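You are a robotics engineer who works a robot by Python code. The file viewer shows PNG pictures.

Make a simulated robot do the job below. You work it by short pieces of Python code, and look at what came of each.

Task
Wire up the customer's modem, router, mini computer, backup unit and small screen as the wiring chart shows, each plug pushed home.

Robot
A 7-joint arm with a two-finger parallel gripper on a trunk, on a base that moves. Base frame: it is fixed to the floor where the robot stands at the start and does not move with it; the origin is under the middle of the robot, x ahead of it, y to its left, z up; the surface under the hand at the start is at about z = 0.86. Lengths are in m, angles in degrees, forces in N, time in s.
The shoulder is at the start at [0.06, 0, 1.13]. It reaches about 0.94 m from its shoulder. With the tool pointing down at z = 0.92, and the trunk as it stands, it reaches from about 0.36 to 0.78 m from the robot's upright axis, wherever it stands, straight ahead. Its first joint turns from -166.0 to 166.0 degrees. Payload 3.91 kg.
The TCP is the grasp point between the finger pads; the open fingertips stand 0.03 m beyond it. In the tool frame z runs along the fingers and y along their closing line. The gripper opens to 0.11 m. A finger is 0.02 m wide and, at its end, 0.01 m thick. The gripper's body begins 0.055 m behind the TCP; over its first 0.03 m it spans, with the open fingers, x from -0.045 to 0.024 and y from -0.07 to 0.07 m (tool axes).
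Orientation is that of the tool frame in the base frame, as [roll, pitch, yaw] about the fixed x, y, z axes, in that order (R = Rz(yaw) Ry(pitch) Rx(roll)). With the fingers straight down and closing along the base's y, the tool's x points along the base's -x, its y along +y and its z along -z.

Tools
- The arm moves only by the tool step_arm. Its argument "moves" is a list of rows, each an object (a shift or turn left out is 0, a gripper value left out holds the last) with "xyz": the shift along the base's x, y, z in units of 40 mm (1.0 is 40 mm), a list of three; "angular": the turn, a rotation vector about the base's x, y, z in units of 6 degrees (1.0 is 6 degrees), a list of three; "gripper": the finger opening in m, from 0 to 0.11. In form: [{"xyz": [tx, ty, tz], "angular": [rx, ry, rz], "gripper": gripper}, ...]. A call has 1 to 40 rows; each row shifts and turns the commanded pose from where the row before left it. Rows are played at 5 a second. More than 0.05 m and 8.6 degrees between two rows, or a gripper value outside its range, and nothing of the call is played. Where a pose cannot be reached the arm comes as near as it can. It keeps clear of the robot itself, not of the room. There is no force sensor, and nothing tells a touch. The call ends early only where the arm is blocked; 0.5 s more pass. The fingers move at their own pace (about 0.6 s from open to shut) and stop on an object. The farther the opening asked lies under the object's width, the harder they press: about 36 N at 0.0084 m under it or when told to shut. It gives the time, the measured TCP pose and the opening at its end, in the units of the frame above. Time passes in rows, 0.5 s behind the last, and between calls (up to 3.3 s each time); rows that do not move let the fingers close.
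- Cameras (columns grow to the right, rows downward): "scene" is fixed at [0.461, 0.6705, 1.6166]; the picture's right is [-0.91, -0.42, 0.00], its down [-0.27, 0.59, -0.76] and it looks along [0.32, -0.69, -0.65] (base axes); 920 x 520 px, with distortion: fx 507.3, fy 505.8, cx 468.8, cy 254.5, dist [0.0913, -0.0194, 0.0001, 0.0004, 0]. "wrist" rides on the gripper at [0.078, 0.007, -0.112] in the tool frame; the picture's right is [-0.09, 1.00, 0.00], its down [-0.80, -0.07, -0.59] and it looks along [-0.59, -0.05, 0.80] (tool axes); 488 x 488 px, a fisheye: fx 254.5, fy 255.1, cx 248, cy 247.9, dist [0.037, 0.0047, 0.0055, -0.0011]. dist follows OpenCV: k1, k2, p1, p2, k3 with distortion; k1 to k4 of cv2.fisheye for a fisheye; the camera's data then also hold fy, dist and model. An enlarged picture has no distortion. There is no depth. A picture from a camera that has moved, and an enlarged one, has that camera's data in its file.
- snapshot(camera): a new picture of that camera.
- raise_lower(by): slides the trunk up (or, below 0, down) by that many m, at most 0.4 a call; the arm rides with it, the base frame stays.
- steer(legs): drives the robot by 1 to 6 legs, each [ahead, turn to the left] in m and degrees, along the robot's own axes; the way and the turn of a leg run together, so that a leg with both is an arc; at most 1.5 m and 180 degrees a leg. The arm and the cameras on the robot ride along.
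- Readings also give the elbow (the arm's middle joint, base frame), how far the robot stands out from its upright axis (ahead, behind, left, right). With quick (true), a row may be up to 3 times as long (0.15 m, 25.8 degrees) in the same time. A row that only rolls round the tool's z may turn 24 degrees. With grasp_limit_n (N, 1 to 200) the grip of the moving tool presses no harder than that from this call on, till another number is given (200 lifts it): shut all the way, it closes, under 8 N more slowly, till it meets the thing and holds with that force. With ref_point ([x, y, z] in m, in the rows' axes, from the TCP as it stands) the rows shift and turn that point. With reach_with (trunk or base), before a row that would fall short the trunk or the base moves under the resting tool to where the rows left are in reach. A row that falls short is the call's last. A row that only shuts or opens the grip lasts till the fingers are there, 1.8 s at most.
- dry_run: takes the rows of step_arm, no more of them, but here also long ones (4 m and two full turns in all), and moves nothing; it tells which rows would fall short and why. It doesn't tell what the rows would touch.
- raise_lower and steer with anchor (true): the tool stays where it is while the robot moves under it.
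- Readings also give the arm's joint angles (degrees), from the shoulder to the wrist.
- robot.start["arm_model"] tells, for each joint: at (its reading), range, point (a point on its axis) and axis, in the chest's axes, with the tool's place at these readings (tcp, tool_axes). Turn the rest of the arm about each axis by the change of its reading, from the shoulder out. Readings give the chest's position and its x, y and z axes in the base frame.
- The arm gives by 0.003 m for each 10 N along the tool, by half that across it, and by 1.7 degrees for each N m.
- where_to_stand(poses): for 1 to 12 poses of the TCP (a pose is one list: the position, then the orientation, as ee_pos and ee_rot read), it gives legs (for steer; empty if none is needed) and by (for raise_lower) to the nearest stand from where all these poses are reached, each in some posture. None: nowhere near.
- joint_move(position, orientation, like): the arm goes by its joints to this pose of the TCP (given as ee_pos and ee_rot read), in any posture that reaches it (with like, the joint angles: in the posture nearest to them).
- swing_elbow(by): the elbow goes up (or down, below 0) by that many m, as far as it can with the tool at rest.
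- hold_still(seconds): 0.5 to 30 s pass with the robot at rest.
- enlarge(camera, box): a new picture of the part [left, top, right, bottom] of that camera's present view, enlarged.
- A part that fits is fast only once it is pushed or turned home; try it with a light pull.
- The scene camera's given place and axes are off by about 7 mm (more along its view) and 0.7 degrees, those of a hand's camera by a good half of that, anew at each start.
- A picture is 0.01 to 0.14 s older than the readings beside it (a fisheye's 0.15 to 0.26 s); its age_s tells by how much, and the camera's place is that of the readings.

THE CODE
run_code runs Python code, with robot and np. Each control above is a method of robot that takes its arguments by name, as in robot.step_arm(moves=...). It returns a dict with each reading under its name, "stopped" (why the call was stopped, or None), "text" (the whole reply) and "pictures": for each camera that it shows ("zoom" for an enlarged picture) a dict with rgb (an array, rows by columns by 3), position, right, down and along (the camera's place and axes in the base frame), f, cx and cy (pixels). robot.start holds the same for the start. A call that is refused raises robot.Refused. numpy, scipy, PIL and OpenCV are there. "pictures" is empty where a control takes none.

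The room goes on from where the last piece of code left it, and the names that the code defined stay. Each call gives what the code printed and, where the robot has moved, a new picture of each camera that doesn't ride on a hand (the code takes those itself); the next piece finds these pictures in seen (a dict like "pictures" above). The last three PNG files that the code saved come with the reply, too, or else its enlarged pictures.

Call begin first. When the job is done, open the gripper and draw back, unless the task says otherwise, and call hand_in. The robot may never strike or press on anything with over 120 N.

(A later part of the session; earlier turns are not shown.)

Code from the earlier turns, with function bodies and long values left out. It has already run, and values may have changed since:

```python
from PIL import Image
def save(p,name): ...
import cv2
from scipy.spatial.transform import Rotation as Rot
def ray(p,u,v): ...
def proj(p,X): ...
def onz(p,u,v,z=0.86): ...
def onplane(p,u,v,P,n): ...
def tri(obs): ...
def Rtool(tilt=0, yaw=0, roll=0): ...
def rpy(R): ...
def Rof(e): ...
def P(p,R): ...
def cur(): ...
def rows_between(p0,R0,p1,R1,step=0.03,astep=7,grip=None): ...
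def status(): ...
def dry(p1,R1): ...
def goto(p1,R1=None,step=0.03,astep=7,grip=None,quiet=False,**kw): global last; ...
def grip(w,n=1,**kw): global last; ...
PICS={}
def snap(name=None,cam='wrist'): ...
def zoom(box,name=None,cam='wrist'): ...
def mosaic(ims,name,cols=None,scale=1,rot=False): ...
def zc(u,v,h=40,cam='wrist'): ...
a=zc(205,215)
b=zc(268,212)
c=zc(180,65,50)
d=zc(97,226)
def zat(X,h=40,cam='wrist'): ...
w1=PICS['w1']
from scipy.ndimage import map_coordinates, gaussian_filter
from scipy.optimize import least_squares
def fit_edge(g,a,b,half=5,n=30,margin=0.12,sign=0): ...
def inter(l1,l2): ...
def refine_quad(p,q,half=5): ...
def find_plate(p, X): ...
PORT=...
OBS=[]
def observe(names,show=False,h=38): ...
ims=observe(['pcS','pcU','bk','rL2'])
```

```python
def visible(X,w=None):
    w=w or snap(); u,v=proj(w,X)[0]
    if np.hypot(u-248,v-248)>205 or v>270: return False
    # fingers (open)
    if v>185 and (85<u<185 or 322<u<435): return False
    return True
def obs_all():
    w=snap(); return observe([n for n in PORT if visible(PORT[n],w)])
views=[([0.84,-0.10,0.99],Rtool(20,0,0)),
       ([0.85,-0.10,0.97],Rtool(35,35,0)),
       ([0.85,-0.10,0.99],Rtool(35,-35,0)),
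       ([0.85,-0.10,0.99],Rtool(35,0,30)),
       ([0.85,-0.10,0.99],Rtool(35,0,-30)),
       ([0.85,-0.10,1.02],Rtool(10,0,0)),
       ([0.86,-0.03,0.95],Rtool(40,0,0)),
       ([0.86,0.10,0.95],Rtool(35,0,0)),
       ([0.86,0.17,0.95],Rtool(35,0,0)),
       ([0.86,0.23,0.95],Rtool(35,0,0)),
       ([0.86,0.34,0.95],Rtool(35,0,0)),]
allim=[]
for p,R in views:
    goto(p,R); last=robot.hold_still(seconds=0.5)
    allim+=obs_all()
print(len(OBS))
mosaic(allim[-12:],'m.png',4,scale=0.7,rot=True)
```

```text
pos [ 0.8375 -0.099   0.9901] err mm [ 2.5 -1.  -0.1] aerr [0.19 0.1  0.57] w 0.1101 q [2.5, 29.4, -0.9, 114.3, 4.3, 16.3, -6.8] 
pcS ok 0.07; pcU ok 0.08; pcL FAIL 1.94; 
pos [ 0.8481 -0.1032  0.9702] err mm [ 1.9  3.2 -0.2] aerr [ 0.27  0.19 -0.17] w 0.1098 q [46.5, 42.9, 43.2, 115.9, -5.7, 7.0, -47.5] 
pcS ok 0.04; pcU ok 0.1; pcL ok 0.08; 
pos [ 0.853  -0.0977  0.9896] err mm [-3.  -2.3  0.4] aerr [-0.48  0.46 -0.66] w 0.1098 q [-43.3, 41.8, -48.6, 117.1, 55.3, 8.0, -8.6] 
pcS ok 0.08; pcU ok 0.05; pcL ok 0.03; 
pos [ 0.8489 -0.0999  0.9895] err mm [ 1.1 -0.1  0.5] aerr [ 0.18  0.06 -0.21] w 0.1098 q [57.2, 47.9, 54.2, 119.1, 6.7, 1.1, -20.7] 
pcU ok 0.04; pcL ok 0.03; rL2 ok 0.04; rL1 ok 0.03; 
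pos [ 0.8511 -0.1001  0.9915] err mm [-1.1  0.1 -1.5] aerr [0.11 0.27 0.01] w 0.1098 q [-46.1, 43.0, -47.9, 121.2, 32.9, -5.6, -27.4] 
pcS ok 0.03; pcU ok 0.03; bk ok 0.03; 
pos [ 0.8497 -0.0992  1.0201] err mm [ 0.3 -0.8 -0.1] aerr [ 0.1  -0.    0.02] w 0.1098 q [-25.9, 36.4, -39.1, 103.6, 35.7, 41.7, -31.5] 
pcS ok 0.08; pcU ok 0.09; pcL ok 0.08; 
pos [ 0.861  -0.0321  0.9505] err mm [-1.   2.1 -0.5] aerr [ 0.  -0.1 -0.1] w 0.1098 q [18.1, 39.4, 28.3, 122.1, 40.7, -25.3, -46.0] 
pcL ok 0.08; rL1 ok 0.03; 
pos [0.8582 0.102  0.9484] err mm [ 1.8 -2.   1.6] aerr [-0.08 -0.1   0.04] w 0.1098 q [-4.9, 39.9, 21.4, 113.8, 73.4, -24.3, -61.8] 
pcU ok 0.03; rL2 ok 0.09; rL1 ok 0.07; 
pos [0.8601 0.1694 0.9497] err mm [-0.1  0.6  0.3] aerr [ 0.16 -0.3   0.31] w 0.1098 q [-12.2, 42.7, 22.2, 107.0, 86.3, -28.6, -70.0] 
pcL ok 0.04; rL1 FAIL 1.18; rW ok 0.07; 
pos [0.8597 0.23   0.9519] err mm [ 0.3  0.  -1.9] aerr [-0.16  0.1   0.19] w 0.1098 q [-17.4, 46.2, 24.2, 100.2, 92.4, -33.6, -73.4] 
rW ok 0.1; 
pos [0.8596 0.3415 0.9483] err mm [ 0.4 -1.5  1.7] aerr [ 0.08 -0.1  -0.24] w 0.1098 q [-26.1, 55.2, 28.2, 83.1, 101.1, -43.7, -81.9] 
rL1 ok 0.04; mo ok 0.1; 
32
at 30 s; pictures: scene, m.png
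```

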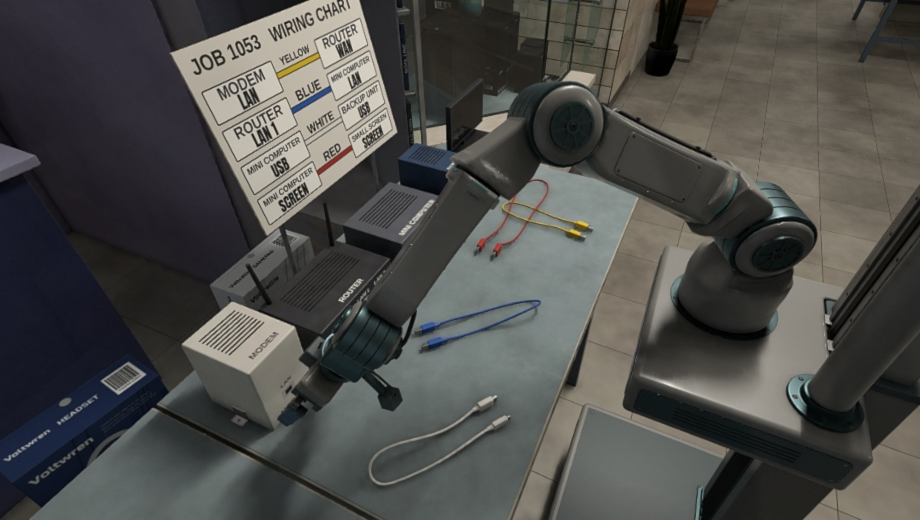

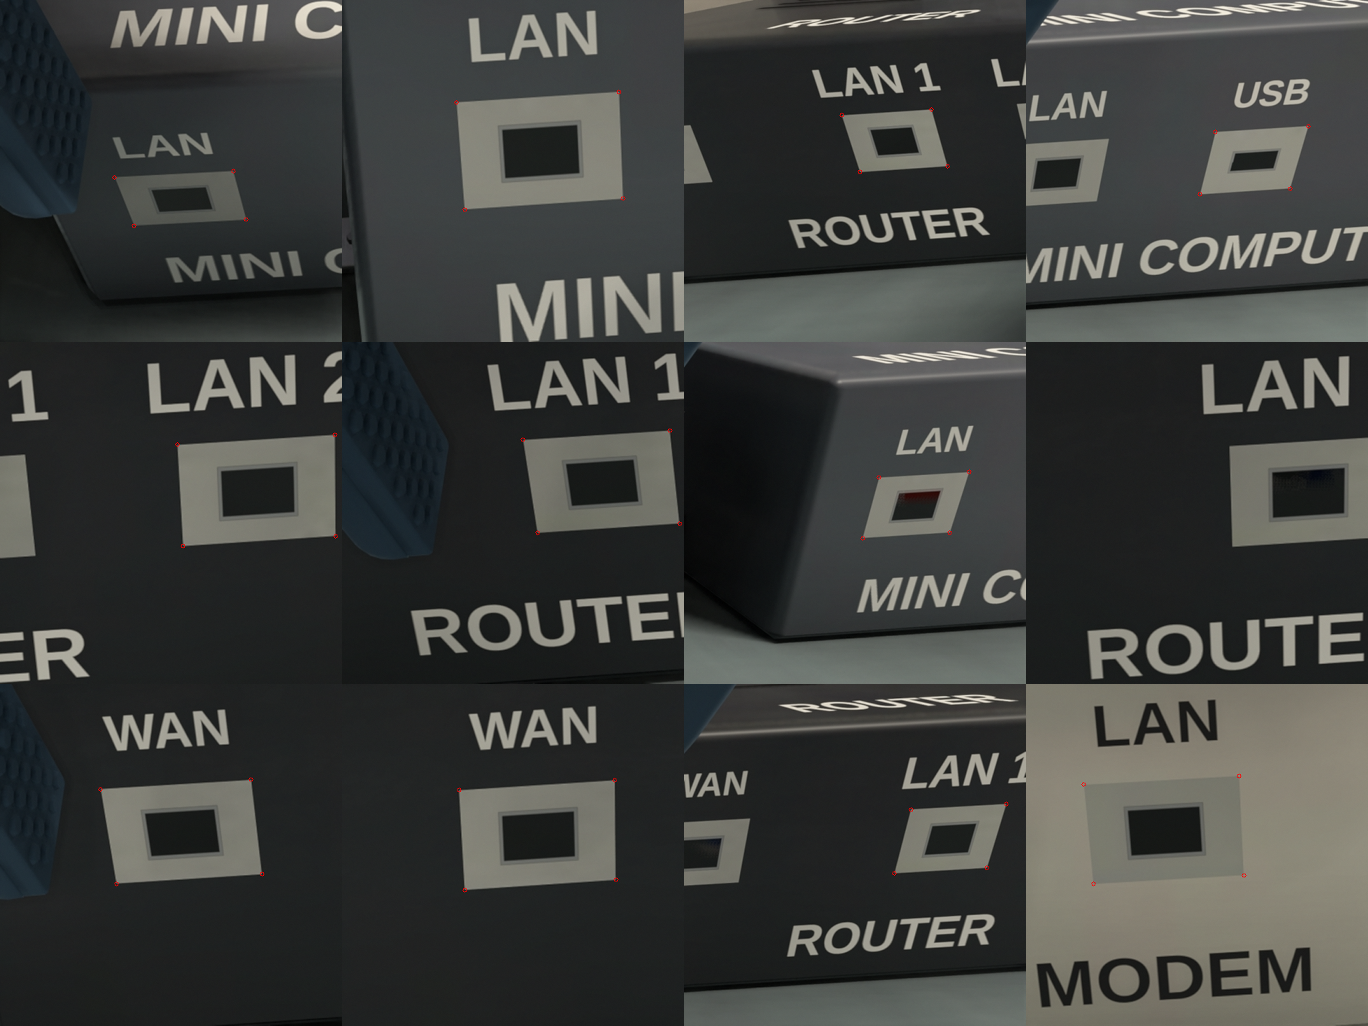

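```python
PORT['rL1'][1]=0.150;PORT['rL2'][1]=0.087;PORT['rW'][1]=0.215;PORT['mo'][1]=0.349
views=[([0.85,0.32,0.99],Rtool(25,15,0)),
       ([0.85,0.30,0.98],Rtool(35,35,0)),
       ([0.85,0.15,0.99],Rtool(25,20,0)),
       ([0.86,-0.16,0.95],Rtool(35,0,0)),
       ([0.86,-0.30,0.95],Rtool(35,0,0)),
       ([0.85,-0.28,0.99],Rtool(25,-25,0)),
       ([0.86,-0.48,0.95],Rtool(35,0,0)),
       ([0.85,-0.45,0.99],Rtool(25,-25,0)),
       ([0.84,-0.39,0.99],Rtool(25,0,0)),]
allim=[]
for p,R in views:
    goto(p,R); last=robot.hold_still(seconds=0.5)
    allim+=obs_all()
print(len(OBS))
mosaic(allim[-8:],'m.png',4,scale=0.7,rot=True)
DEV={'pcS':'pc','pcU':'pc','pcL':'pc','bk':'bk','sc':'sc','rL2':'r','rL1':'r','rW':'r','mo':'mo'}
def corrected(p,c):
    Rc=np.array([p['right'],p['down'],p['along']]).T
    U,_,Vt=np.linalg.svd(Rc);Rc=U@Vt
    q=dict(p); q['position']=np.array(p['position'])+Rc@c[:3]; Rn=Rc@Rot.from_rotvec(c[3:6]).as_matrix()
    q['right'],q['down'],q['along']=Rn.T; return q
def corners(X,yaw,w,h):
    e=np.array([-np.sin(yaw),np.cos(yaw),0]);return np.array([X+a*w/2*e+np.array([0,0,b*h/2]) for a,b in((1,1),(-1,1),(-1,-1),(1,-1))])
def bundle(OBS):
    names=list(PORT);devs=sorted(set(DEV.values()))
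    vk=[tuple(o[1]['tcp']) for o in OBS];uv=sorted(set(vk));vi=[uv.index(k) for k in vk]
    def unpack(x):
        return x[:6],x[6:8],dict(zip(devs,x[8:13])),dict(zip(names,x[13:40].reshape(-1,3))),x[40:].reshape(-1,6)
    def res(x):
        c,wh,yw,X,vn=unpack(x);r=[]
        for (n,z,q),i in zip(OBS,vi):
            zc_=corrected(z,c); dR=Rot.from_rotvec(vn[i,3:]).as_matrix()
            zc_['position']=z['tcp']+dR@(zc_['position']-z['tcp'])+vn[i,:3]
            for k in('right','down','along'): zc_[k]=dR@zc_[k]
            r.append(((proj(zc_,corners(X[n],yw[DEV[n]],*wh))-q)/0.4).ravel())
        r.append((vn[:,:3]/0.0003).ravel());r.append((vn[:,3:]/np.radians(0.06)).ravel());r.append(c[:3]/0.004);r.append(c[3:]/0.008)
        return np.concatenate(r)
    x0=np.concatenate([np.zeros(6),[0.03,0.02],np.zeros(5),np.concatenate([PORT[n] for n in names]),np.zeros(6*len(uv))])
    s=least_squares(res,x0,x_scale=1e-3,loss='soft_l1')
    c,wh,yw,X,vn=unpack(s.x);sd=np.sqrt(np.diag(np.linalg.inv(s.jac.T@s.jac)))
    print('cam',c[:3]*1000,np.degrees(c[3:]),'sd',sd[:3]*1000,np.degrees(sd[3:6]));print('wh',wh*1000,'yaw',{k:round(np.degrees(v),2) for k,v in yw.items()},np.degrees(sd[8:13]))
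    for i,n in enumerate(names): print(n,X[n],sd[13+3*i:16+3*i]*1000)
    r=s.fun[:8*len(OBS)].reshape(-1,8)*0.4;print('px rms',np.round(np.sqrt((r**2).mean(1)),2))
    print('view noise mm',vn[:,:3].std(0)*1000,'deg',np.degrees(vn[:,3:].std(0)))
    return c,wh,yw,X
CAL,WH,YAW,PX=bundle(OBS)
```

```text
pos [0.8511 0.3183 0.9916] err mm [-1.1  1.7 -1.6] aerr [ 0.1   0.34 -0.02] w 0.1098 q [-13.7, 51.7, 40.7, 85.8, 114.2, -43.4, -112.1] 
rL1 ok 0.03; mo ok 0.1; 
pos [0.8506 0.2994 0.9783] err mm [-0.6  0.6  1.7] aerr [ 0.05 -0.21  0.14] w 0.1098 q [-8.3, 48.3, 37.8, 97.7, 96.4, -22.5, -112.9] 
rW ok 0.03; mo ok 0.09; 
pos [0.8487 0.1502 0.9909] err mm [ 1.3 -0.2 -0.9] aerr [-0.15  0.16 -0.04] w 0.1098 q [9.1, 42.0, 43.0, 106.7, 112.3, -28.9, -122.4] 
rL1 ok 0.1; rW ok 0.06; 
pos [ 0.8596 -0.1597  0.9498] err mm [ 0.4 -0.3  0.2] aerr [ 0.  -0.2 -0.1] w 0.1098 q [40.5, 41.9, 35.8, 118.2, 53.4, -14.9, -75.6] 
pcS ok 0.08; 
pos [ 0.8597 -0.2984  0.9497] err mm [ 0.3 -1.6  0.3] aerr [-0.   0.   0.3] w 0.1098 q [47.1, 42.9, 25.1, 108.5, 46.7, 1.5, -78.9] 
bk FAIL 1.52; sc ok 0.04; 
pos [ 0.8502 -0.2796  0.9906] err mm [-0.2 -0.4 -0.6] aerr [-0.12  0.17  0.12] w 0.1098 q [-1.9, 37.1, -29.2, 107.2, 47.7, 19.5, -35.9] 
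pcS ok 0.03; bk ok 0.06; 
pos [ 0.8614 -0.4823  0.9492] err mm [-1.4  2.3  0.8] aerr [ 0.25 -0.3  -0.33] w 0.1098 q [43.3, 51.2, -0.3, 83.3, 53.2, 29.4, -87.4] 
bk FAIL 1.45; sc FAIL 9; 
pos [ 0.8484 -0.4524  0.989 ] err mm [1.6 2.4 1. ] aerr [0.21 0.01 0.48] w 0.1098 q [20.5, 45.4, -24.1, 89.0, 44.9, 29.7, -45.0] 
sc FAIL 1.78; 
pos [ 0.84   -0.3895  0.9906] err mm [ 0.  -0.5 -0.6] aerr [-0.36 -0.   -0.27] w 0.1098 q [27.6, 40.2, -11.4, 95.5, 44.7, 31.7, -71.3] 
pcS ok 0.03; 
43
cam [-2.7859 -0.6609 -0.3633] [ 0.1629  0.0331 -0.2346] sd [0.3706 0.5593 0.3648] [0.046  0.0385 0.0246]
wh [28.0721 20.0747] yaw {'bk': np.float64(-1.45), 'mo': np.float64(-1.49), 'pc': np.float64(-1.41), 'r': np.float64(-1.41), 'sc': np.float64(-1.4)} [0.121  0.1324 0.056  0.0741 0.2662]
pcS [ 0.905  -0.1573  0.9089] [0.3606 0.3788 0.5501]
pcU [ 0.9065 -0.0972  0.9089] [0.3556 0.374  0.5493]
pcL [ 0.908  -0.0372  0.9089] [0.3634 0.3703 0.5518]
bk [ 0.902  -0.2774  0.9089] [0.4063 0.4185 0.5608]
sc [ 0.8977 -0.4478  0.9092] [0.7335 0.6925 0.7112]
rL2 [0.911  0.0829 0.9089] [0.3766 0.3788 0.5524]
rL1 [0.9124 0.138  0.9089] [0.3852 0.3795 0.5561]
rW [0.914  0.2128 0.909 ] [0.4149 0.3875 0.5667]
mo [0.9182 0.3481 0.9085] [0.4518 0.4223 0.568 ]
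px rms [0.24 0.25 0.23 0.27 0.08 0.07 0.02 0.05 0.04 0.12 0.09 0.09 0.11 0.12 0.18 0.22 0.07 0.06 0.08 0.05 0.07 0.06 0.05 0.17 0.05 0.09 0.03 0.09 0.04
 0.14 0.2  0.08 0.18 0.1  0.11 0.06 0.14 0.06 0.07 0.01 0.05 0.06 0.06]
view noise mm [0.2721 0.5397 0.5241] deg [0.0208 0.0739 0.1176]
at 49 s; pictures: scene, m.png
```

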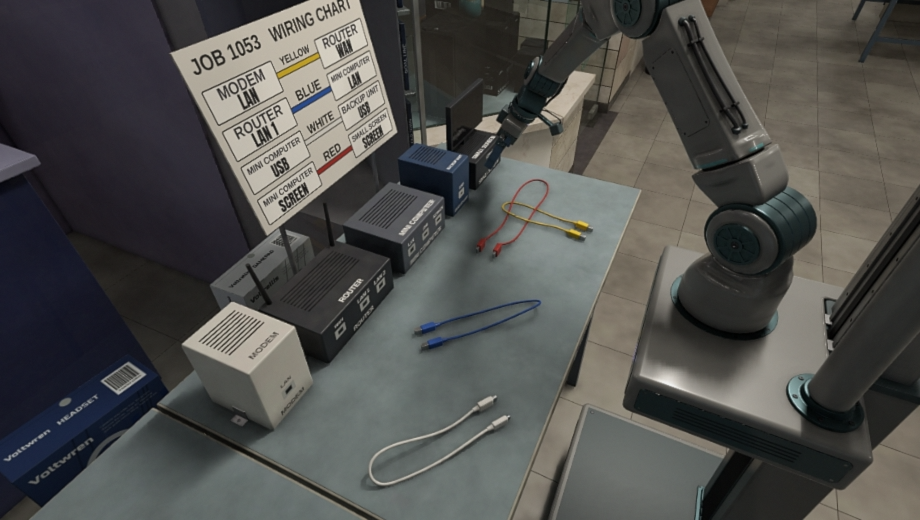

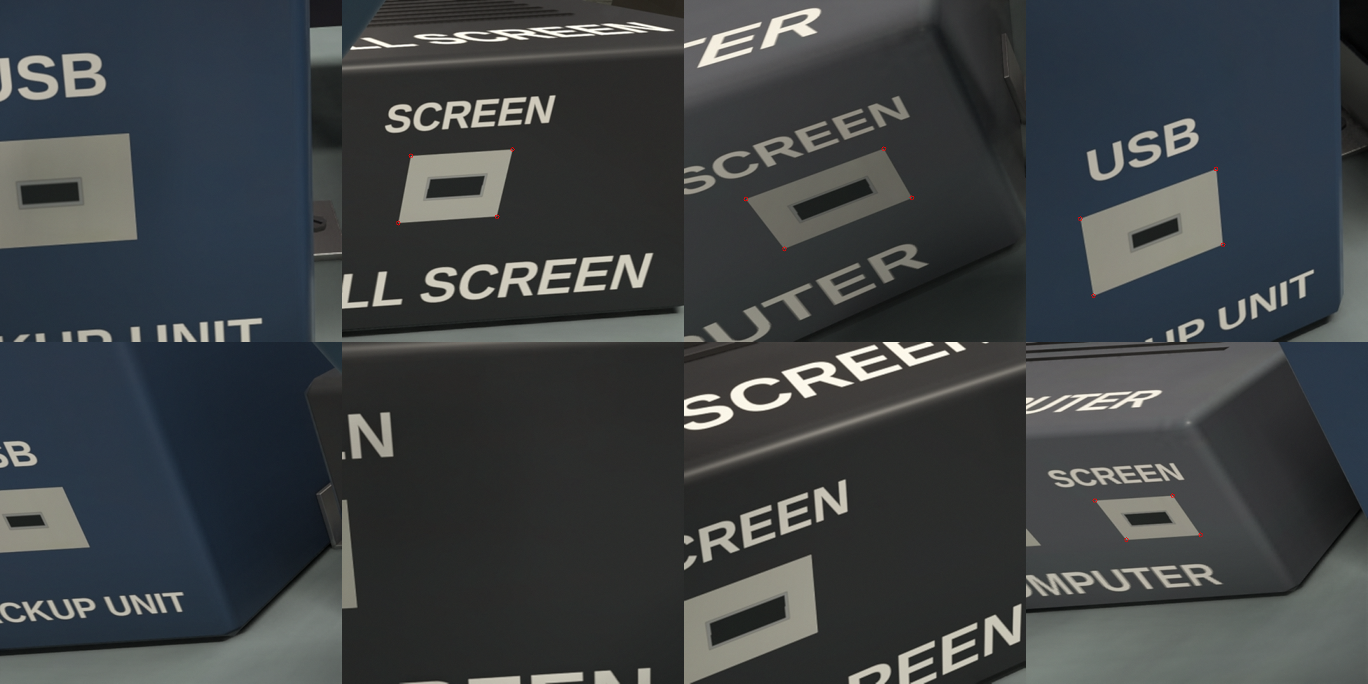

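```python
for n in PX: PORT[n]=PX[n].copy()
_snap0,_zoom0=snap,zoom
def C(p): return corrected(p,CAL) if p.get('cam','wrist')=='wrist' else p
last=robot.hold_still(seconds=0.5)
observe(['sc','bk'])
goto([0.78,-0.30,1.02],Rtool(0,0,0)); last=robot.hold_still(seconds=0.5)
w=snap('w3')
w=C(w)
a=zat([0.785,-0.17,0.87],45); PICS['ra']=a
b=zat([0.63,-0.32,0.87],45); PICS['ya']=b
mosaic([a,b],'m.png')
```

```text
sc ok 0.07; bk ok 0.05; 
pos [ 0.7791 -0.2998  1.0214] err mm [ 0.9 -0.2 -1.4] aerr [ 0.1  0.3 -0.2] w 0.1098 q [3.8, 35.4, -30.2, 100.1, 22.3, 50.4, -44.0]
at 51 s; pictures: scene, w3.png, m.png
```

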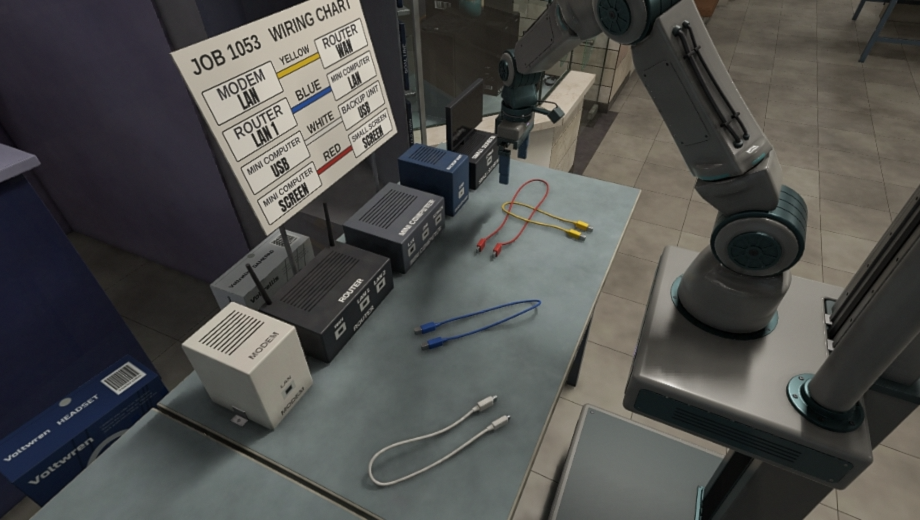

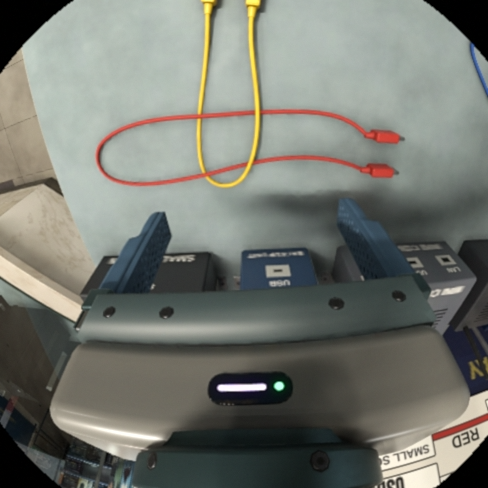

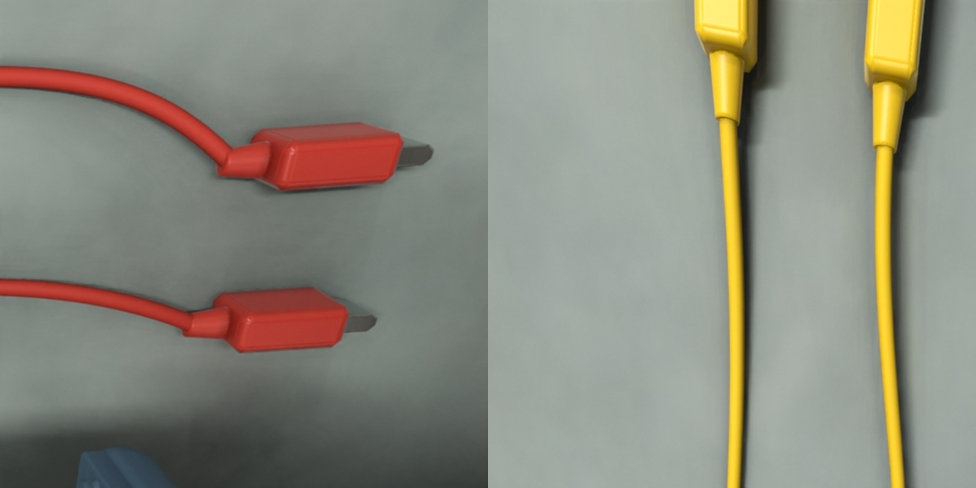

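```python
goto([0.66,-0.32,0.96],Rtool(0,0,0)); last=robot.hold_still(seconds=0.5)
w=snap(); PICS['yw']=w
a=zat([0.615,-0.315,0.875],55); PICS['yb']=a
goto([0.66,-0.05,1.0],Rtool(0,0,0))
goto([0.66,0.22,0.96],Rtool(0,0,0)); last=robot.hold_still(seconds=0.5)
w2=snap(); PICS['ww']=w2
b=zat([0.615,0.22,0.875],55); PICS['wb']=b
goto([0.80,0.12,0.97],Rtool(0,0,0)); last=robot.hold_still(seconds=0.5)
w3=snap(); PICS['bw']=w3
c=zat([0.785,0.12,0.875],55); PICS['bb']=c
mosaic([w,w2,w3,a,b,c],'m.png',3)
```

```text
pos [ 0.661  -0.3192  0.9609] err mm [-1.  -0.8 -0.9] aerr [-0.   0.3 -0.3] w 0.1098 q [13.2, 31.3, -26.6, 120.4, 25.1, 33.5, -58.1] 
pos [ 0.6604 -0.0508  0.9977] err mm [-0.4  0.8  2.3] aerr [ 0.1 -0.1  0.4] w 0.1098 q [-31.2, 18.1, -30.8, 133.7, 17.1, 32.0, -12.8] 
pos [0.6594 0.2206 0.9599] err mm [ 0.6 -0.6  0.1] aerr [ 0.2 -0.2 -0.1] w 0.1098 q [-59.9, 33.5, -24.7, 115.0, 22.9, 36.4, 20.1] 
pos [0.8001 0.1184 0.9701] err mm [-0.1  1.6 -0.1] aerr [-0.1 -0.  -0.1] w 0.1098 q [-39.6, 40.1, -25.1, 100.4, 23.1, 44.6, 2.9]
at 61 s; pictures: scene, m.png
```

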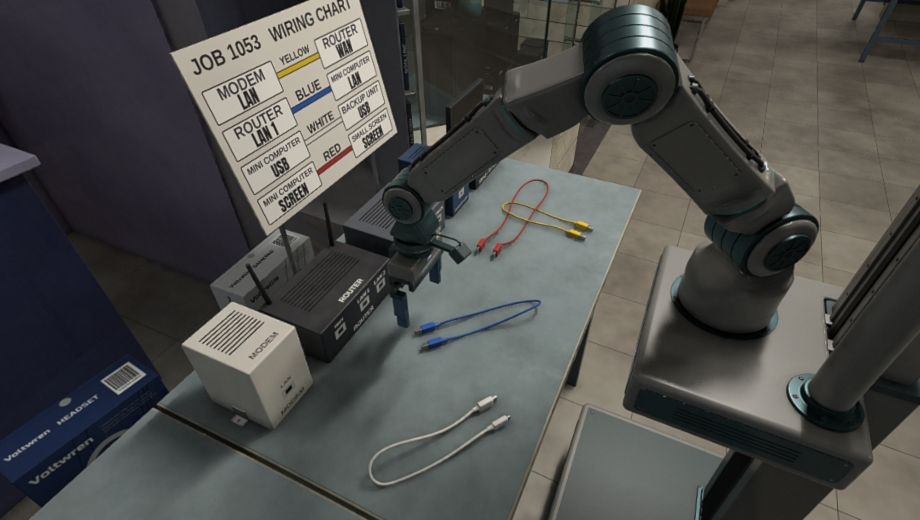

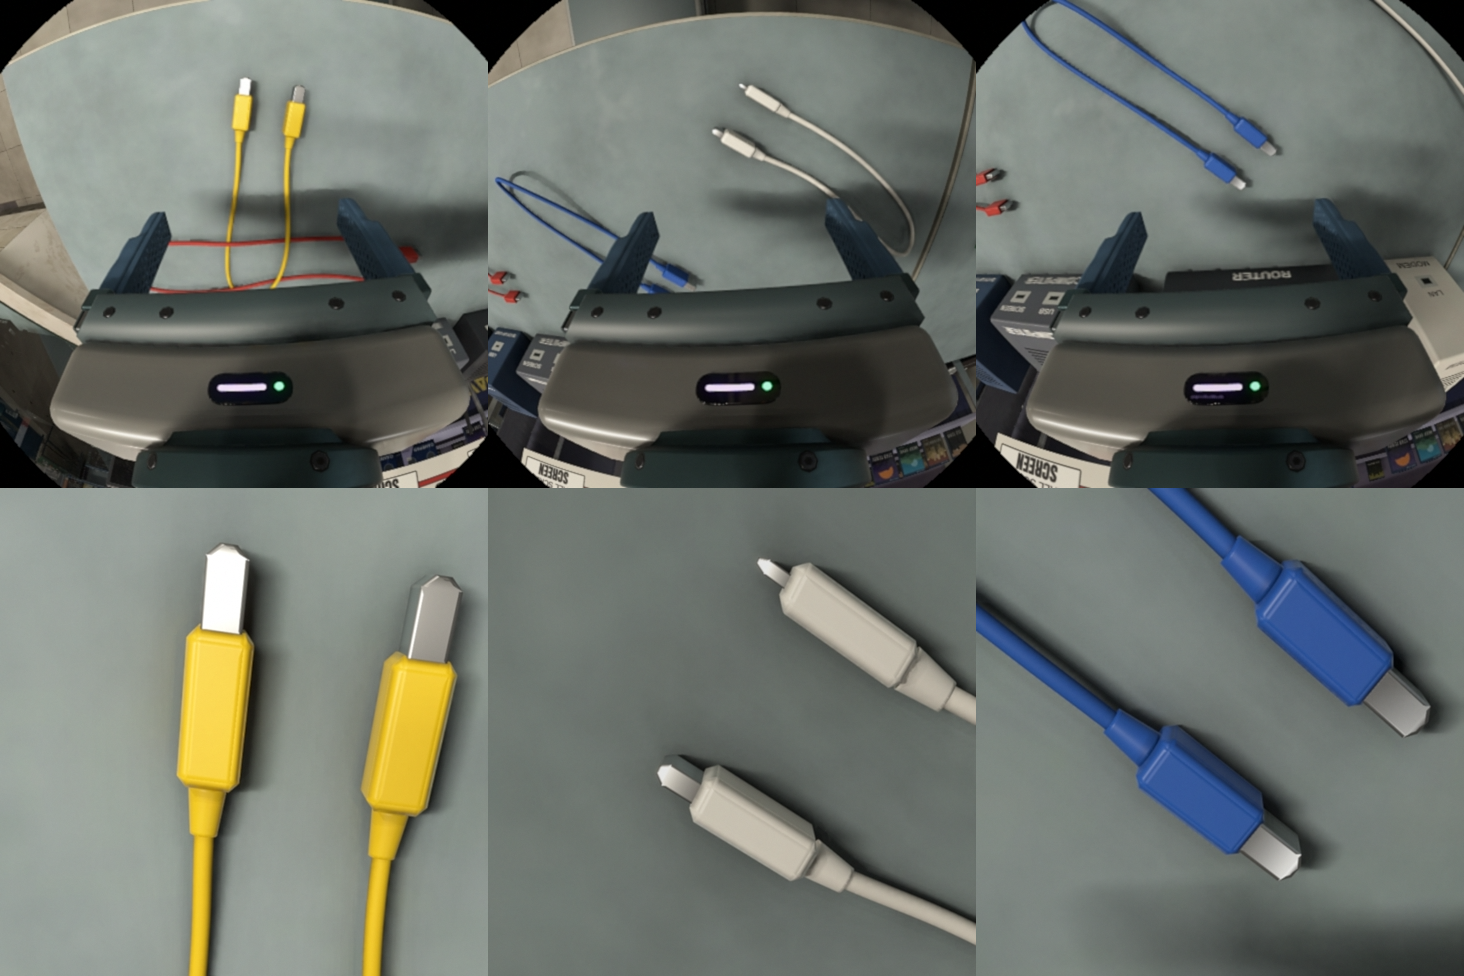

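```python
def hole(n):
    out=[]
    for nn,z,q in OBS:
        if nn!=n: continue
        Hm=cv2.getPerspectiveTransform(q.astype(np.float32),np.float32([[0,0],[560,0],[560,400],[0,400]]))
        out.append((cv2.contourArea(q.astype(np.float32)),cv2.warpPerspective(z['rgb'],Hm,(560,400),flags=cv2.INTER_CUBIC)))
    return max(out,key=lambda t:t[0])[1]
ims=[]
for n in ['mo','rW','rL1','pcL','pcU','pcS','bk','sc']:
    im=hole(n);g=im.mean(2);ims.append(im)
    dark=g<(g[200,280]+0.35*(g[40,40]-g[200,280]))
    xs=np.where(dark[190:210,20:-20].mean(0)>0.5)[0]+20;ys=np.where(dark[20:-20,270:290].mean(1)>0.5)[0]+20
    print(n,'w',(xs[-1]-xs[0]+1)/20,'h',(ys[-1]-ys[0]+1)/20,'c',(xs[-1]+xs[0])/40-14,(ys[-1]+ys[0])/40-10)
mosaic(ims,'h.png',4,scale=0.7)
p=C(PICS['bb'])
for uv in [(455,237),(392,195),(280,95),(320,385),(275,350),(175,262)]: print(onz(p,*uv,0.88))
goto([0.80,0.10,0.95],Rtool(40,-35,0)); last=robot.hold_still(seconds=0.5)
w=snap(); 
c=zat([0.785,0.12,0.875],60); PICS['bc']=c
mosaic([w,c],'m.png',2,rot=True)
```

```text
mo w 13.0 h 8.95 c -0.025000000000000355 0.09999999999999964
rW w 13.0 h 8.95 c 0.025000000000000355 0.09999999999999964
rL1 w 12.95 h 8.95 c -0.05000000000000071 0.09999999999999964
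pcL w 12.95 h 8.95 c 0.0 0.09999999999999964
pcU w 13.15 h 5.6 c 0.05000000000000071 0.07499999999999929
pcS w 15.1 h 5.6 c 0.125 0.07499999999999929
bk w 9.5 h 3.45 c 0.07499999999999929 0.1999999999999993
sc w 15.05 h 5.55 c 0.15000000000000036 0.1999999999999993
[0.7794 0.1596 0.88  ]
[0.7704 0.147  0.88  ]
[0.7513 0.1263 0.88  ]
[0.8083 0.1317 0.88  ]
[0.7996 0.1224 0.88  ]
[0.7796 0.1034 0.88  ]
pos [0.8004 0.101  0.9502] err mm [-0.4 -1.  -0.2] aerr [-0.13  0.09  0.17] w 0.1098 q [-76.5, 57.4, -57.7, 115.1, 28.1, 14.6, 49.5]
at 63 s; pictures: scene, h.png, m.png
```

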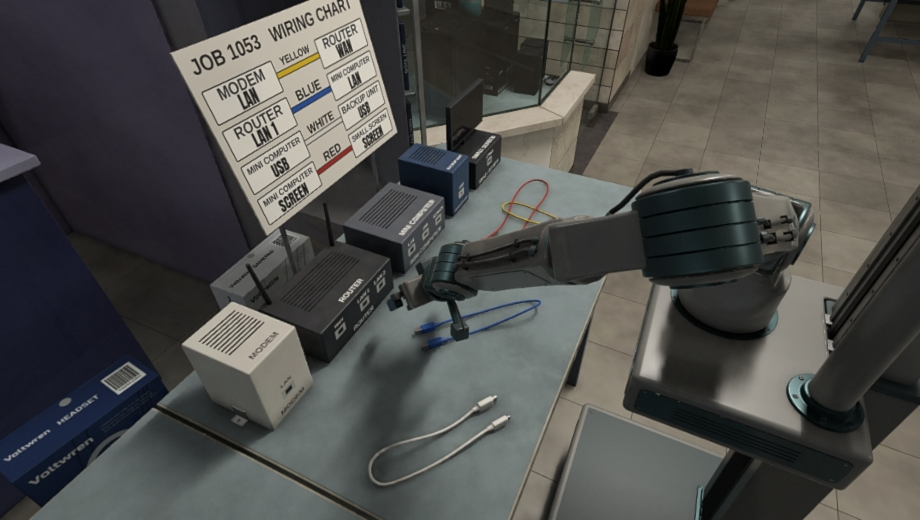

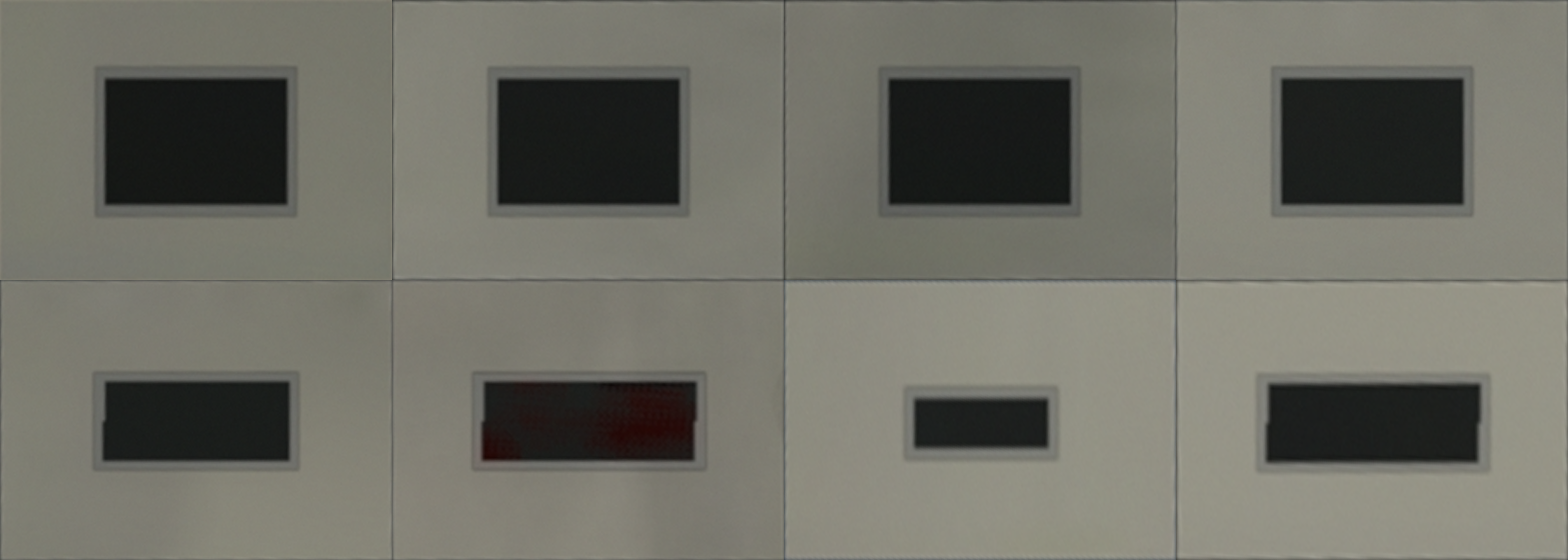

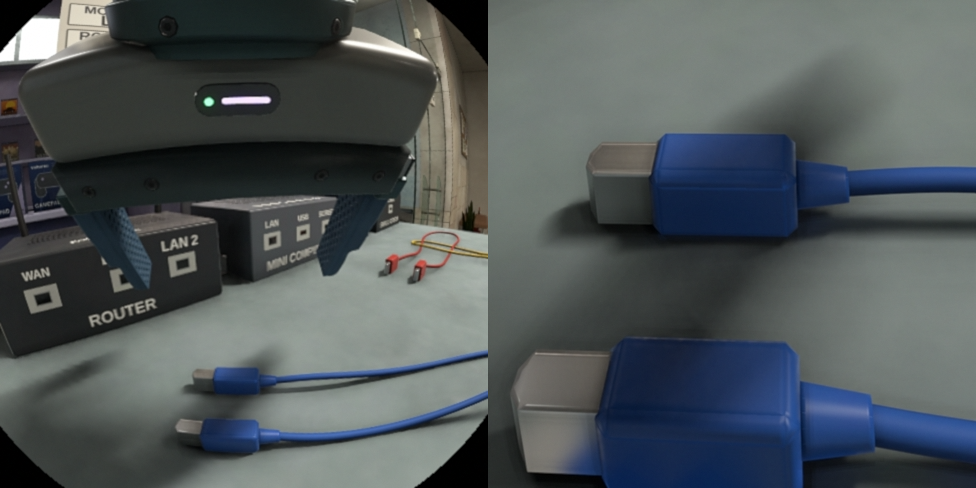

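```python
from scipy.spatial import ConvexHull
import itertools
def cbox(x0,x1,W,H,c):
    pts=[];cx=(x0+x1)/2;h=np.array([(x1-x0)/2,W/2,H/2])
    for s in itertools.product((-1,1),repeat=3):
        for k in range(3):
            v=h-c;v[k]=h[k];pts.append(v*np.array(s)+[cx,0,0])
    return np.array(pts)
def parts(d):
    body=cbox(-d['L'],0,d['W'],d['H'],d['c'])
    t=[];e=0.0003
    for x,ww,hh in((0,d['w'],d['h']),(d['l']-d['tl'],d['w'],d['h']),(d['l'],d['w']-2*d['tc'],d['h']-2*min(d['tc'],d['h']*0.33))):
        for a,b in itertools.product((-1,1),repeat=2):
            t.append([x,a*ww/2,b*(hh/2-e)]);t.append([x,a*(ww/2-e),b*hh/2])
    an=np.linspace(0,2*np.pi,16,endpoint=False)
    boot=np.array([[x,r*np.cos(a),r*np.sin(a)] for x,r in((-d['L'],d['r1']),(-d['L']-d['lb'],d['r2'])) for a in an])
    return [body,np.array(t),boot]
DIM={'lan':dict(L=.028,W=.016,H=.012,c=.0012,l=.014,w=.012,h=.008,tl=.002,tc=.0018,r1=.004,r2=.003,lb=.01)}
def feat(p,col):
    im=p['rgb'].astype(float); R,G,B=im[...,0],im[...,1],im[...,2]; s=im.mean(2)+25
    f={'blue':(B-(R+G)/2)/s,'yellow':((R+G)/2-B)/s,'red':(R-(G+B)/2)/s,'white':(R-(G+B)/2)/s*4+np.log(s)*0.6}[col]
    return gaussian_filter(f,0.9),gaussian_filter(np.log(s)+2*(R-G)/s,0.9)
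def inside(h,pt,m=0): return cv2.pointPolygonTest(h.astype(np.float32),(float(pt[0]),float(pt[1])),True)>-m
def hulls(p,pos,R,d):
    out=[]
    for V in parts(d):
        uv=proj(p,pos+V@R.T);hv=ConvexHull(uv).vertices;out.append((uv,hv))
    return out
def fit_plug(views,pos,R,d,col,free=(),ranges=(14,8,5,3,3),use=(0,1,2),prior=None,masks=None,verbose=True):
    d=dict(d);pos=np.array(pos,float);F=[feat(p,col) for p in views]
    for rg in ranges:
        M=[]
        for vi,p in enumerate(views):
            Hs=hulls(p,pos,R,d);Hh,Ww=p['rgb'].shape[:2]
            for k in use:
                uv,hv=Hs[k];cen=uv[hv].mean(0)
                for i,j in zip(hv,np.roll(hv,-1)):
                    ln=np.linalg.norm(uv[j]-uv[i]);n=int(ln/4)
                    if n<1: continue
                    t=(uv[j]-uv[i])/ln;nr=np.array([t[1],-t[0]])
                    if nr@(uv[i]-cen)<0:nr=-nr
                    for f in (np.arange(n)+0.5)/n:
                        c=uv[i]+f*(uv[j]-uv[i])
                        if not(rg<c[0]<Ww-rg-1 and rg<c[1]<Hh-rg-1):continue
                        if masks is not None and masks[vi] is not None and masks[vi][int(c[1]),int(c[0])]:continue
                        if k==0:
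                            if inside(Hs[2][0][Hs[2][1]],c,3):continue
                            camx=(p['position']-pos)@R[:,0]
                            if camx>-0.005 and inside(Hs[1][0][Hs[1][1]],c,3):continue
                        elif inside(Hs[0][0][Hs[0][1]],c,4):continue
                        if k==2 and abs(parts(d)[2][i,0]-parts(d)[2][j,0])<1e-6: continue
                        s=np.arange(-rg,rg+.01,.5);xy=c+s[:,None]*nr
                        g=np.gradient(map_coordinates(F[vi][1 if k==1 else 0],[xy[:,1],xy[:,0]],order=1))
                        g=np.abs(g) if k==1 else np.clip(-g,0,None)
                        gw=g*np.exp(-0.5*(s/(rg*1.0))**2);m=np.argmax(gw)
                        if g[m]<0.008 or m in(0,len(s)-1):continue
                        lo,hi=max(0,m-3),min(len(s),m+4);wt=np.clip(g[lo:hi]-.4*g[m],0,None)
                        M.append((vi,k,i,j,f,c+nr*(wt@s[lo:hi])/wt.sum(),nr,0.6 if k else 1.0))
        vi_=np.array([m[0] for m in M]);k_=np.array([m[1] for m in M]);i_=np.array([m[2] for m in M]);j_=np.array([m[3] for m in M]);f_=np.array([m[4] for m in M])[:,None]
        T=np.array([m[5] for m in M]);N=np.array([m[6] for m in M]);Wt=np.array([m[7] for m in M])
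        def un(x):
            dd=dict(d)
            for a,k in enumerate(free):dd[k]=d[k]+x[6+a]*1e-3
            return pos+x[:3]*1e-3,Rot.from_rotvec(x[3:6]*0.02).as_matrix()@R,dd
        def res(x):
            pp,RR,dd=un(x);Ps=parts(dd);r=np.zeros(len(M))
            for vi,p in enumerate(views):
                for k in use:
                    m=(vi_==vi)&(k_==k)
                    if not m.any():continue
                    uv=proj(p,pp+Ps[k]@RR.T);r[m]=(((uv[i_[m]]*(1-f_[m])+uv[j_[m]]*f_[m])-T[m])*N[m]).sum(1)
            ex=[x*0.3]
            if prior is not None: ex.append(prior(pp,RR,dd))
            return np.concatenate([r*Wt]+ex)
        s=least_squares(res,np.zeros(6+len(free)),loss='cauchy',f_scale=max(1.0,rg/4))
        pos,R,d=un(s.x)
    if verbose: print('n',len(M),'med px',round(float(np.median(np.abs(s.fun[:len(M)]))),2),'pos',pos,'rpy',np.round(rpy(R),1),{k:round(d[k]*1000,2) for k in free})
    return pos,R,d
def overlay(p,pos,R,d,im=None,sc=1):
    im=(p['rgb'] if im is None else im).copy()
    for (uv,hv),c in zip(hulls(p,pos,R,d),((0,255,0),(255,0,255),(0,255,255))):
        cv2.polylines(im,[np.round(uv[hv]*16).astype(np.int32)],True,c,1,cv2.LINE_AA,4)
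    return im
def Rplug(yaw,roll=0,pitch=0): return Rof([roll,pitch,yaw])
bb,bc=C(PICS['bb']),C(PICS['bc'])
f1=tri([(bb,275,350),(bc,488-(655-488),488-180)]);print(f1)
f2=tri([(bb,385,188),(bc,488-(607-488),488-415)]);print(f2)
PL={}
PL['b1']=fit_plug([bb,bc],f1[0],Rplug(45,90),DIM['lan'],'blue',free=('L','W','H','l','w','h','lb','r1','r2'),ranges=(20,14,8,5,3,3))
PL['b2']=fit_plug([bb,bc],f2[0],Rplug(48,90),PL['b1'][2],'blue',free=('L','W','H','l','w','h'),ranges=(20,14,8,5,3,3))
mosaic([overlay(p,*PL['b2'],im=overlay(p,*PL['b1'])) for p in(bb,bc)],'m.png',2,scale=1.5)
```

```text
(array([0.8044, 0.1221, 0.8665]), array([0.0006, 0.0006]))
(array([0.7737, 0.1485, 0.864 ]), array([0.0012, 0.0012]))
n 326 med px 0.16 pos [0.8016 0.1222 0.8676] rpy [90.   0.  47.5] {'L': np.float64(27.05), 'W': np.float64(14.15), 'H': np.float64(12.53), 'l': np.float64(13.5), 'w': np.float64(13.04), 'h': np.float64(7.15), 'lb': np.float64(16.44), 'r1': np.float64(4.35), 'r2': np.float64(1.78)}
n 358 med px 0.53 pos [0.7733 0.149  0.8653] rpy [87.7  1.5 46.3] {'L': np.float64(27.91), 'W': np.float64(15.54), 'H': np.float64(12.1), 'l': np.float64(14.08), 'w': np.float64(15.65), 'h': np.float64(6.4)}
at 63 s; pictures: m.png
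```

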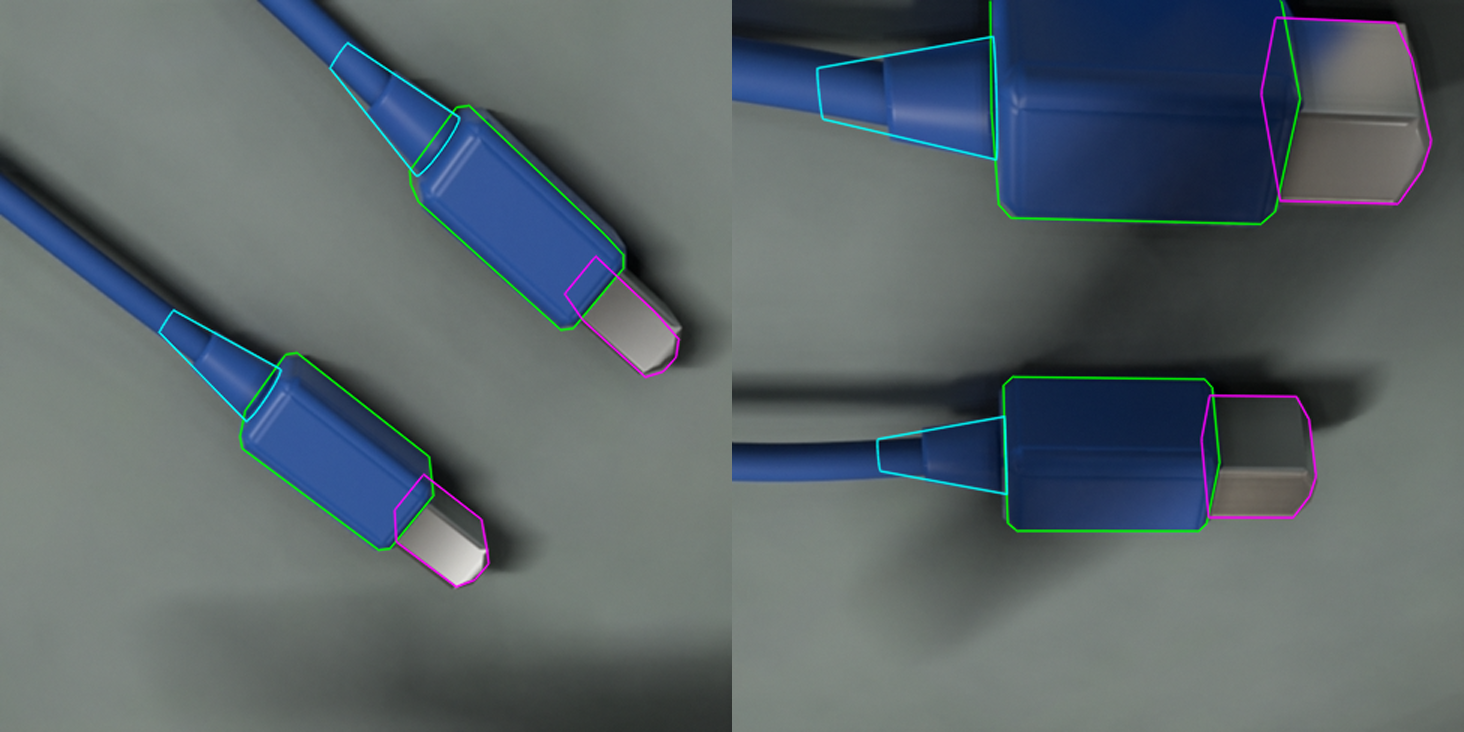

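```python
goto([0.74,0.12,1.0],Rtool(0,0,0),grip=0.015)
print(last['elbow'])
last=robot.swing_elbow(by=0.2); print(last['elbow'],last['joint angles'],last['ee_pos'])
for k in range(3): goto([0.74,0.12,1.0],Rtool(0,0,0))
for k in range(4):
    last=robot.step_arm(moves=[{'xyz':[0,0.001/0.04,0]}]); print(last['ee_pos'],last['ee_rot'])
for k in range(3):
    last=robot.step_arm(moves=[{'xyz':[0,0,0]}]); print(last['ee_pos'],last['ee_rot'])
p,R=cur()
w=snap(); a=zat(p+R@[0,0,0.02],45); PICS['fin']=a
b=zat(p+R@[0,0,0.01],25,'scene');c=zat(p+R@[0,0,-0.06],70,'scene')
mosaic([w,a],'m.png',2,rot=True); mosaic([b,c],'s.png',1)
```

```text
pos [0.7402 0.1198 1.0003] err mm [-0.2  0.2 -0.3] aerr [-0.1  0.4 -0.2] w 0.0149 q [-46.0, 30.9, -27.6, 111.6, 20.8, 42.1, 5.9] 
[0.4773, 0.0783, 1.4386]
[0.4895, 0.0518, 1.4462] [-37.9, 29.2, -17.3, 111.5, 12.7, 40.8, 12.9] [0.7395, 0.1184, 0.9993]
pos [0.7412 0.1213 1.0002] err mm [-1.2 -1.3 -0.2] aerr [ 0.2 -0.3 -0.1] w 0.0149 q [-38.1, 29.5, -17.4, 110.9, 12.6, 41.7, 13.2] 
pos [0.7409 0.1192 1.0005] err mm [-0.9  0.8 -0.5] aerr [ 0.2 -0.3 -0.1] w 0.0149 q [-38.0, 29.4, -17.4, 111.1, 12.6, 41.5, 13.0] 
pos [0.7387 0.1193 1.    ] err mm [1.3 0.7 0. ] aerr [-0.6  0.1  0.5] w 0.0149 q [-37.7, 29.1, -17.1, 111.6, 13.3, 40.8, 12.9] 
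[0.7381, 0.1219, 0.9992] [179.4, 0.1, 179.6]
[0.7391, 0.1229, 0.9992] [179.4, 0.1, 179.6]
[0.7392, 0.1232, 0.9992] [179.4, 0.1, 179.6]
[0.7383, 0.1246, 0.9995] [179.4, 0.1, 179.6]
[0.7382, 0.1246, 0.9994] [179.4, 0.1, 179.6]
[0.7382, 0.1246, 0.9994] [179.4, 0.1, 179.6]
[0.7382, 0.1245, 0.9994] [179.4, 0.1, 179.6]
at 70 s; pictures: scene, m.png, s.png
```

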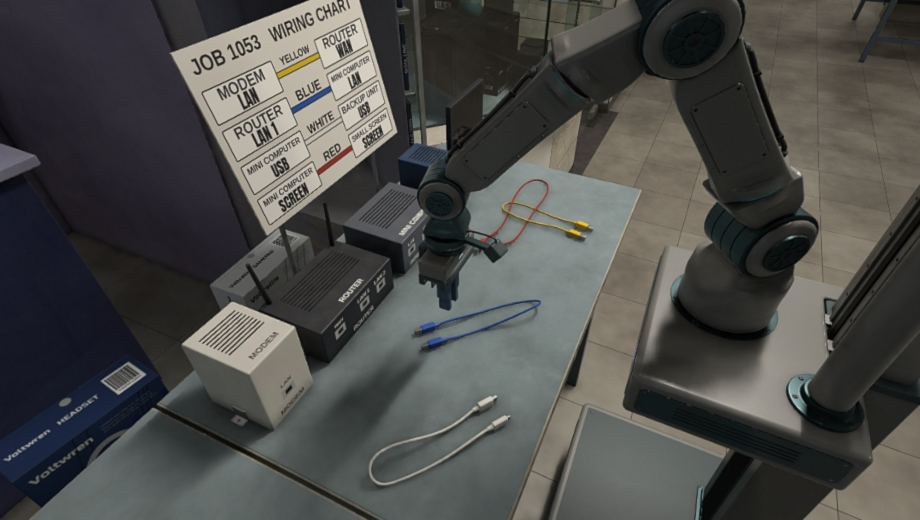

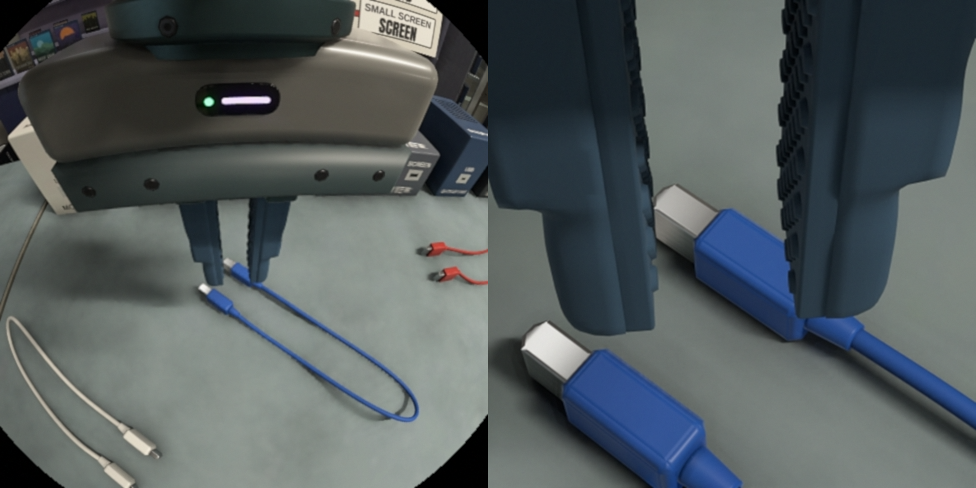

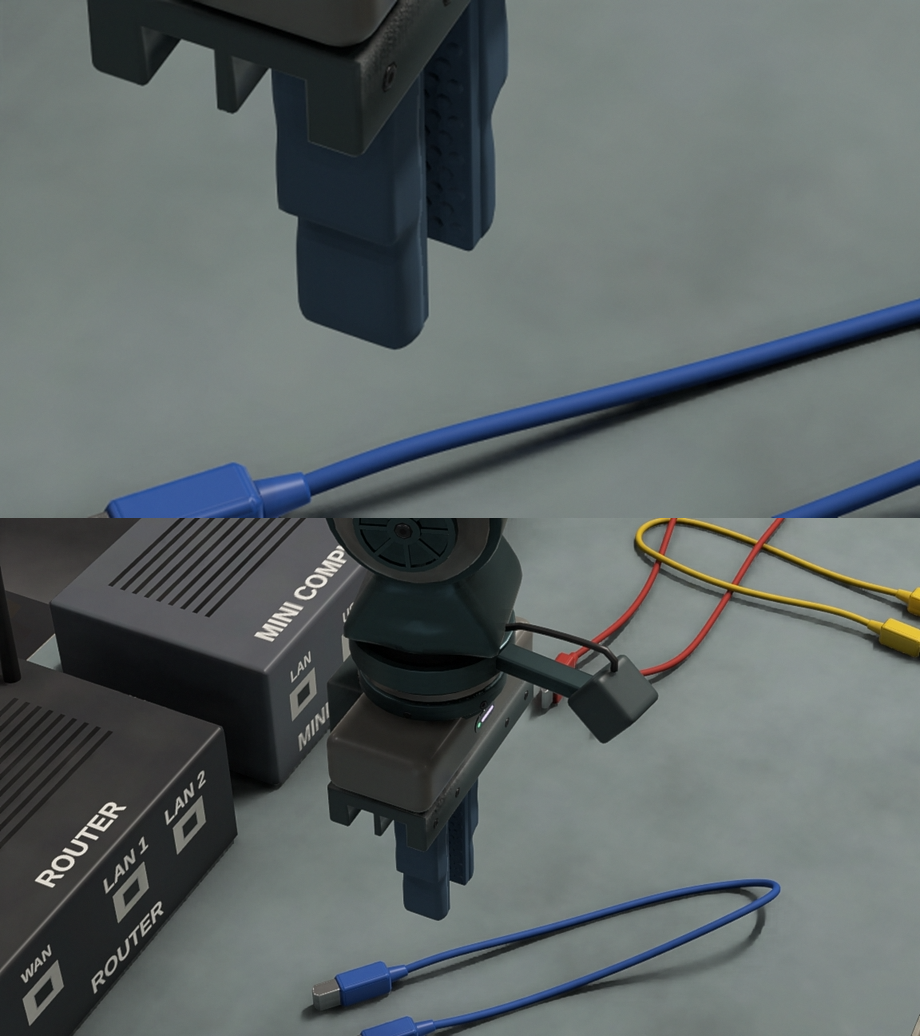

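```python
A=[];B=[]
seenk=set()
for n,z,q in OBS:
    k=tuple(z['tcp'])
    if k in seenk: continue
    seenk.add(k)
    Rc=np.array([z['right'],z['down'],z['along']]).T
    A.append(z['R'].T@(z['position']-z['tcp']));B.append(z['R'].T@Rc)
A=np.array(A);Rm=Rot.from_matrix(np.array(B)).mean()
print(A.mean(0),A.std(0)*1000,np.array([(Rm.inv()*Rot.from_matrix(b)).as_rotvec(degrees=True) for b in B]).std(0))
CAMT=A.mean(0);CAMR=Rm.as_matrix()
def intool(p):
    q=dict(p);q['position']=CAMT.copy();q['right'],q['down'],q['along']=CAMR.T;return corrected(q,CAL)
f=intool(PICS['fin'])
for uv in [(655,328),(797,316),(560,325),(878,305)]:
    u,v=487-(uv[0]-488),487-uv[1]
    print(onplane(f,u,v,[0.01,0,0],np.array([1.,0,0])),onplane(f,u,v,[0,0,0.03],np.array([0,0,1.])))
```

```text
[ 0.0767  0.0063 -0.112 ] [0.8797 0.9498 0.5549] [0.0762 0.116  0.051 ]
[0.01   0.0075 0.0244] [0.0072 0.0077 0.03  ]
[ 0.01   -0.0085  0.0241] [ 0.0071 -0.009   0.03  ]
[0.01   0.0178 0.0219] [0.0059 0.0187 0.03  ]
[ 0.01   -0.0176  0.0229] [ 0.0064 -0.0187  0.03  ]
at 70 s; pictures: none, as the robot has not moved
```

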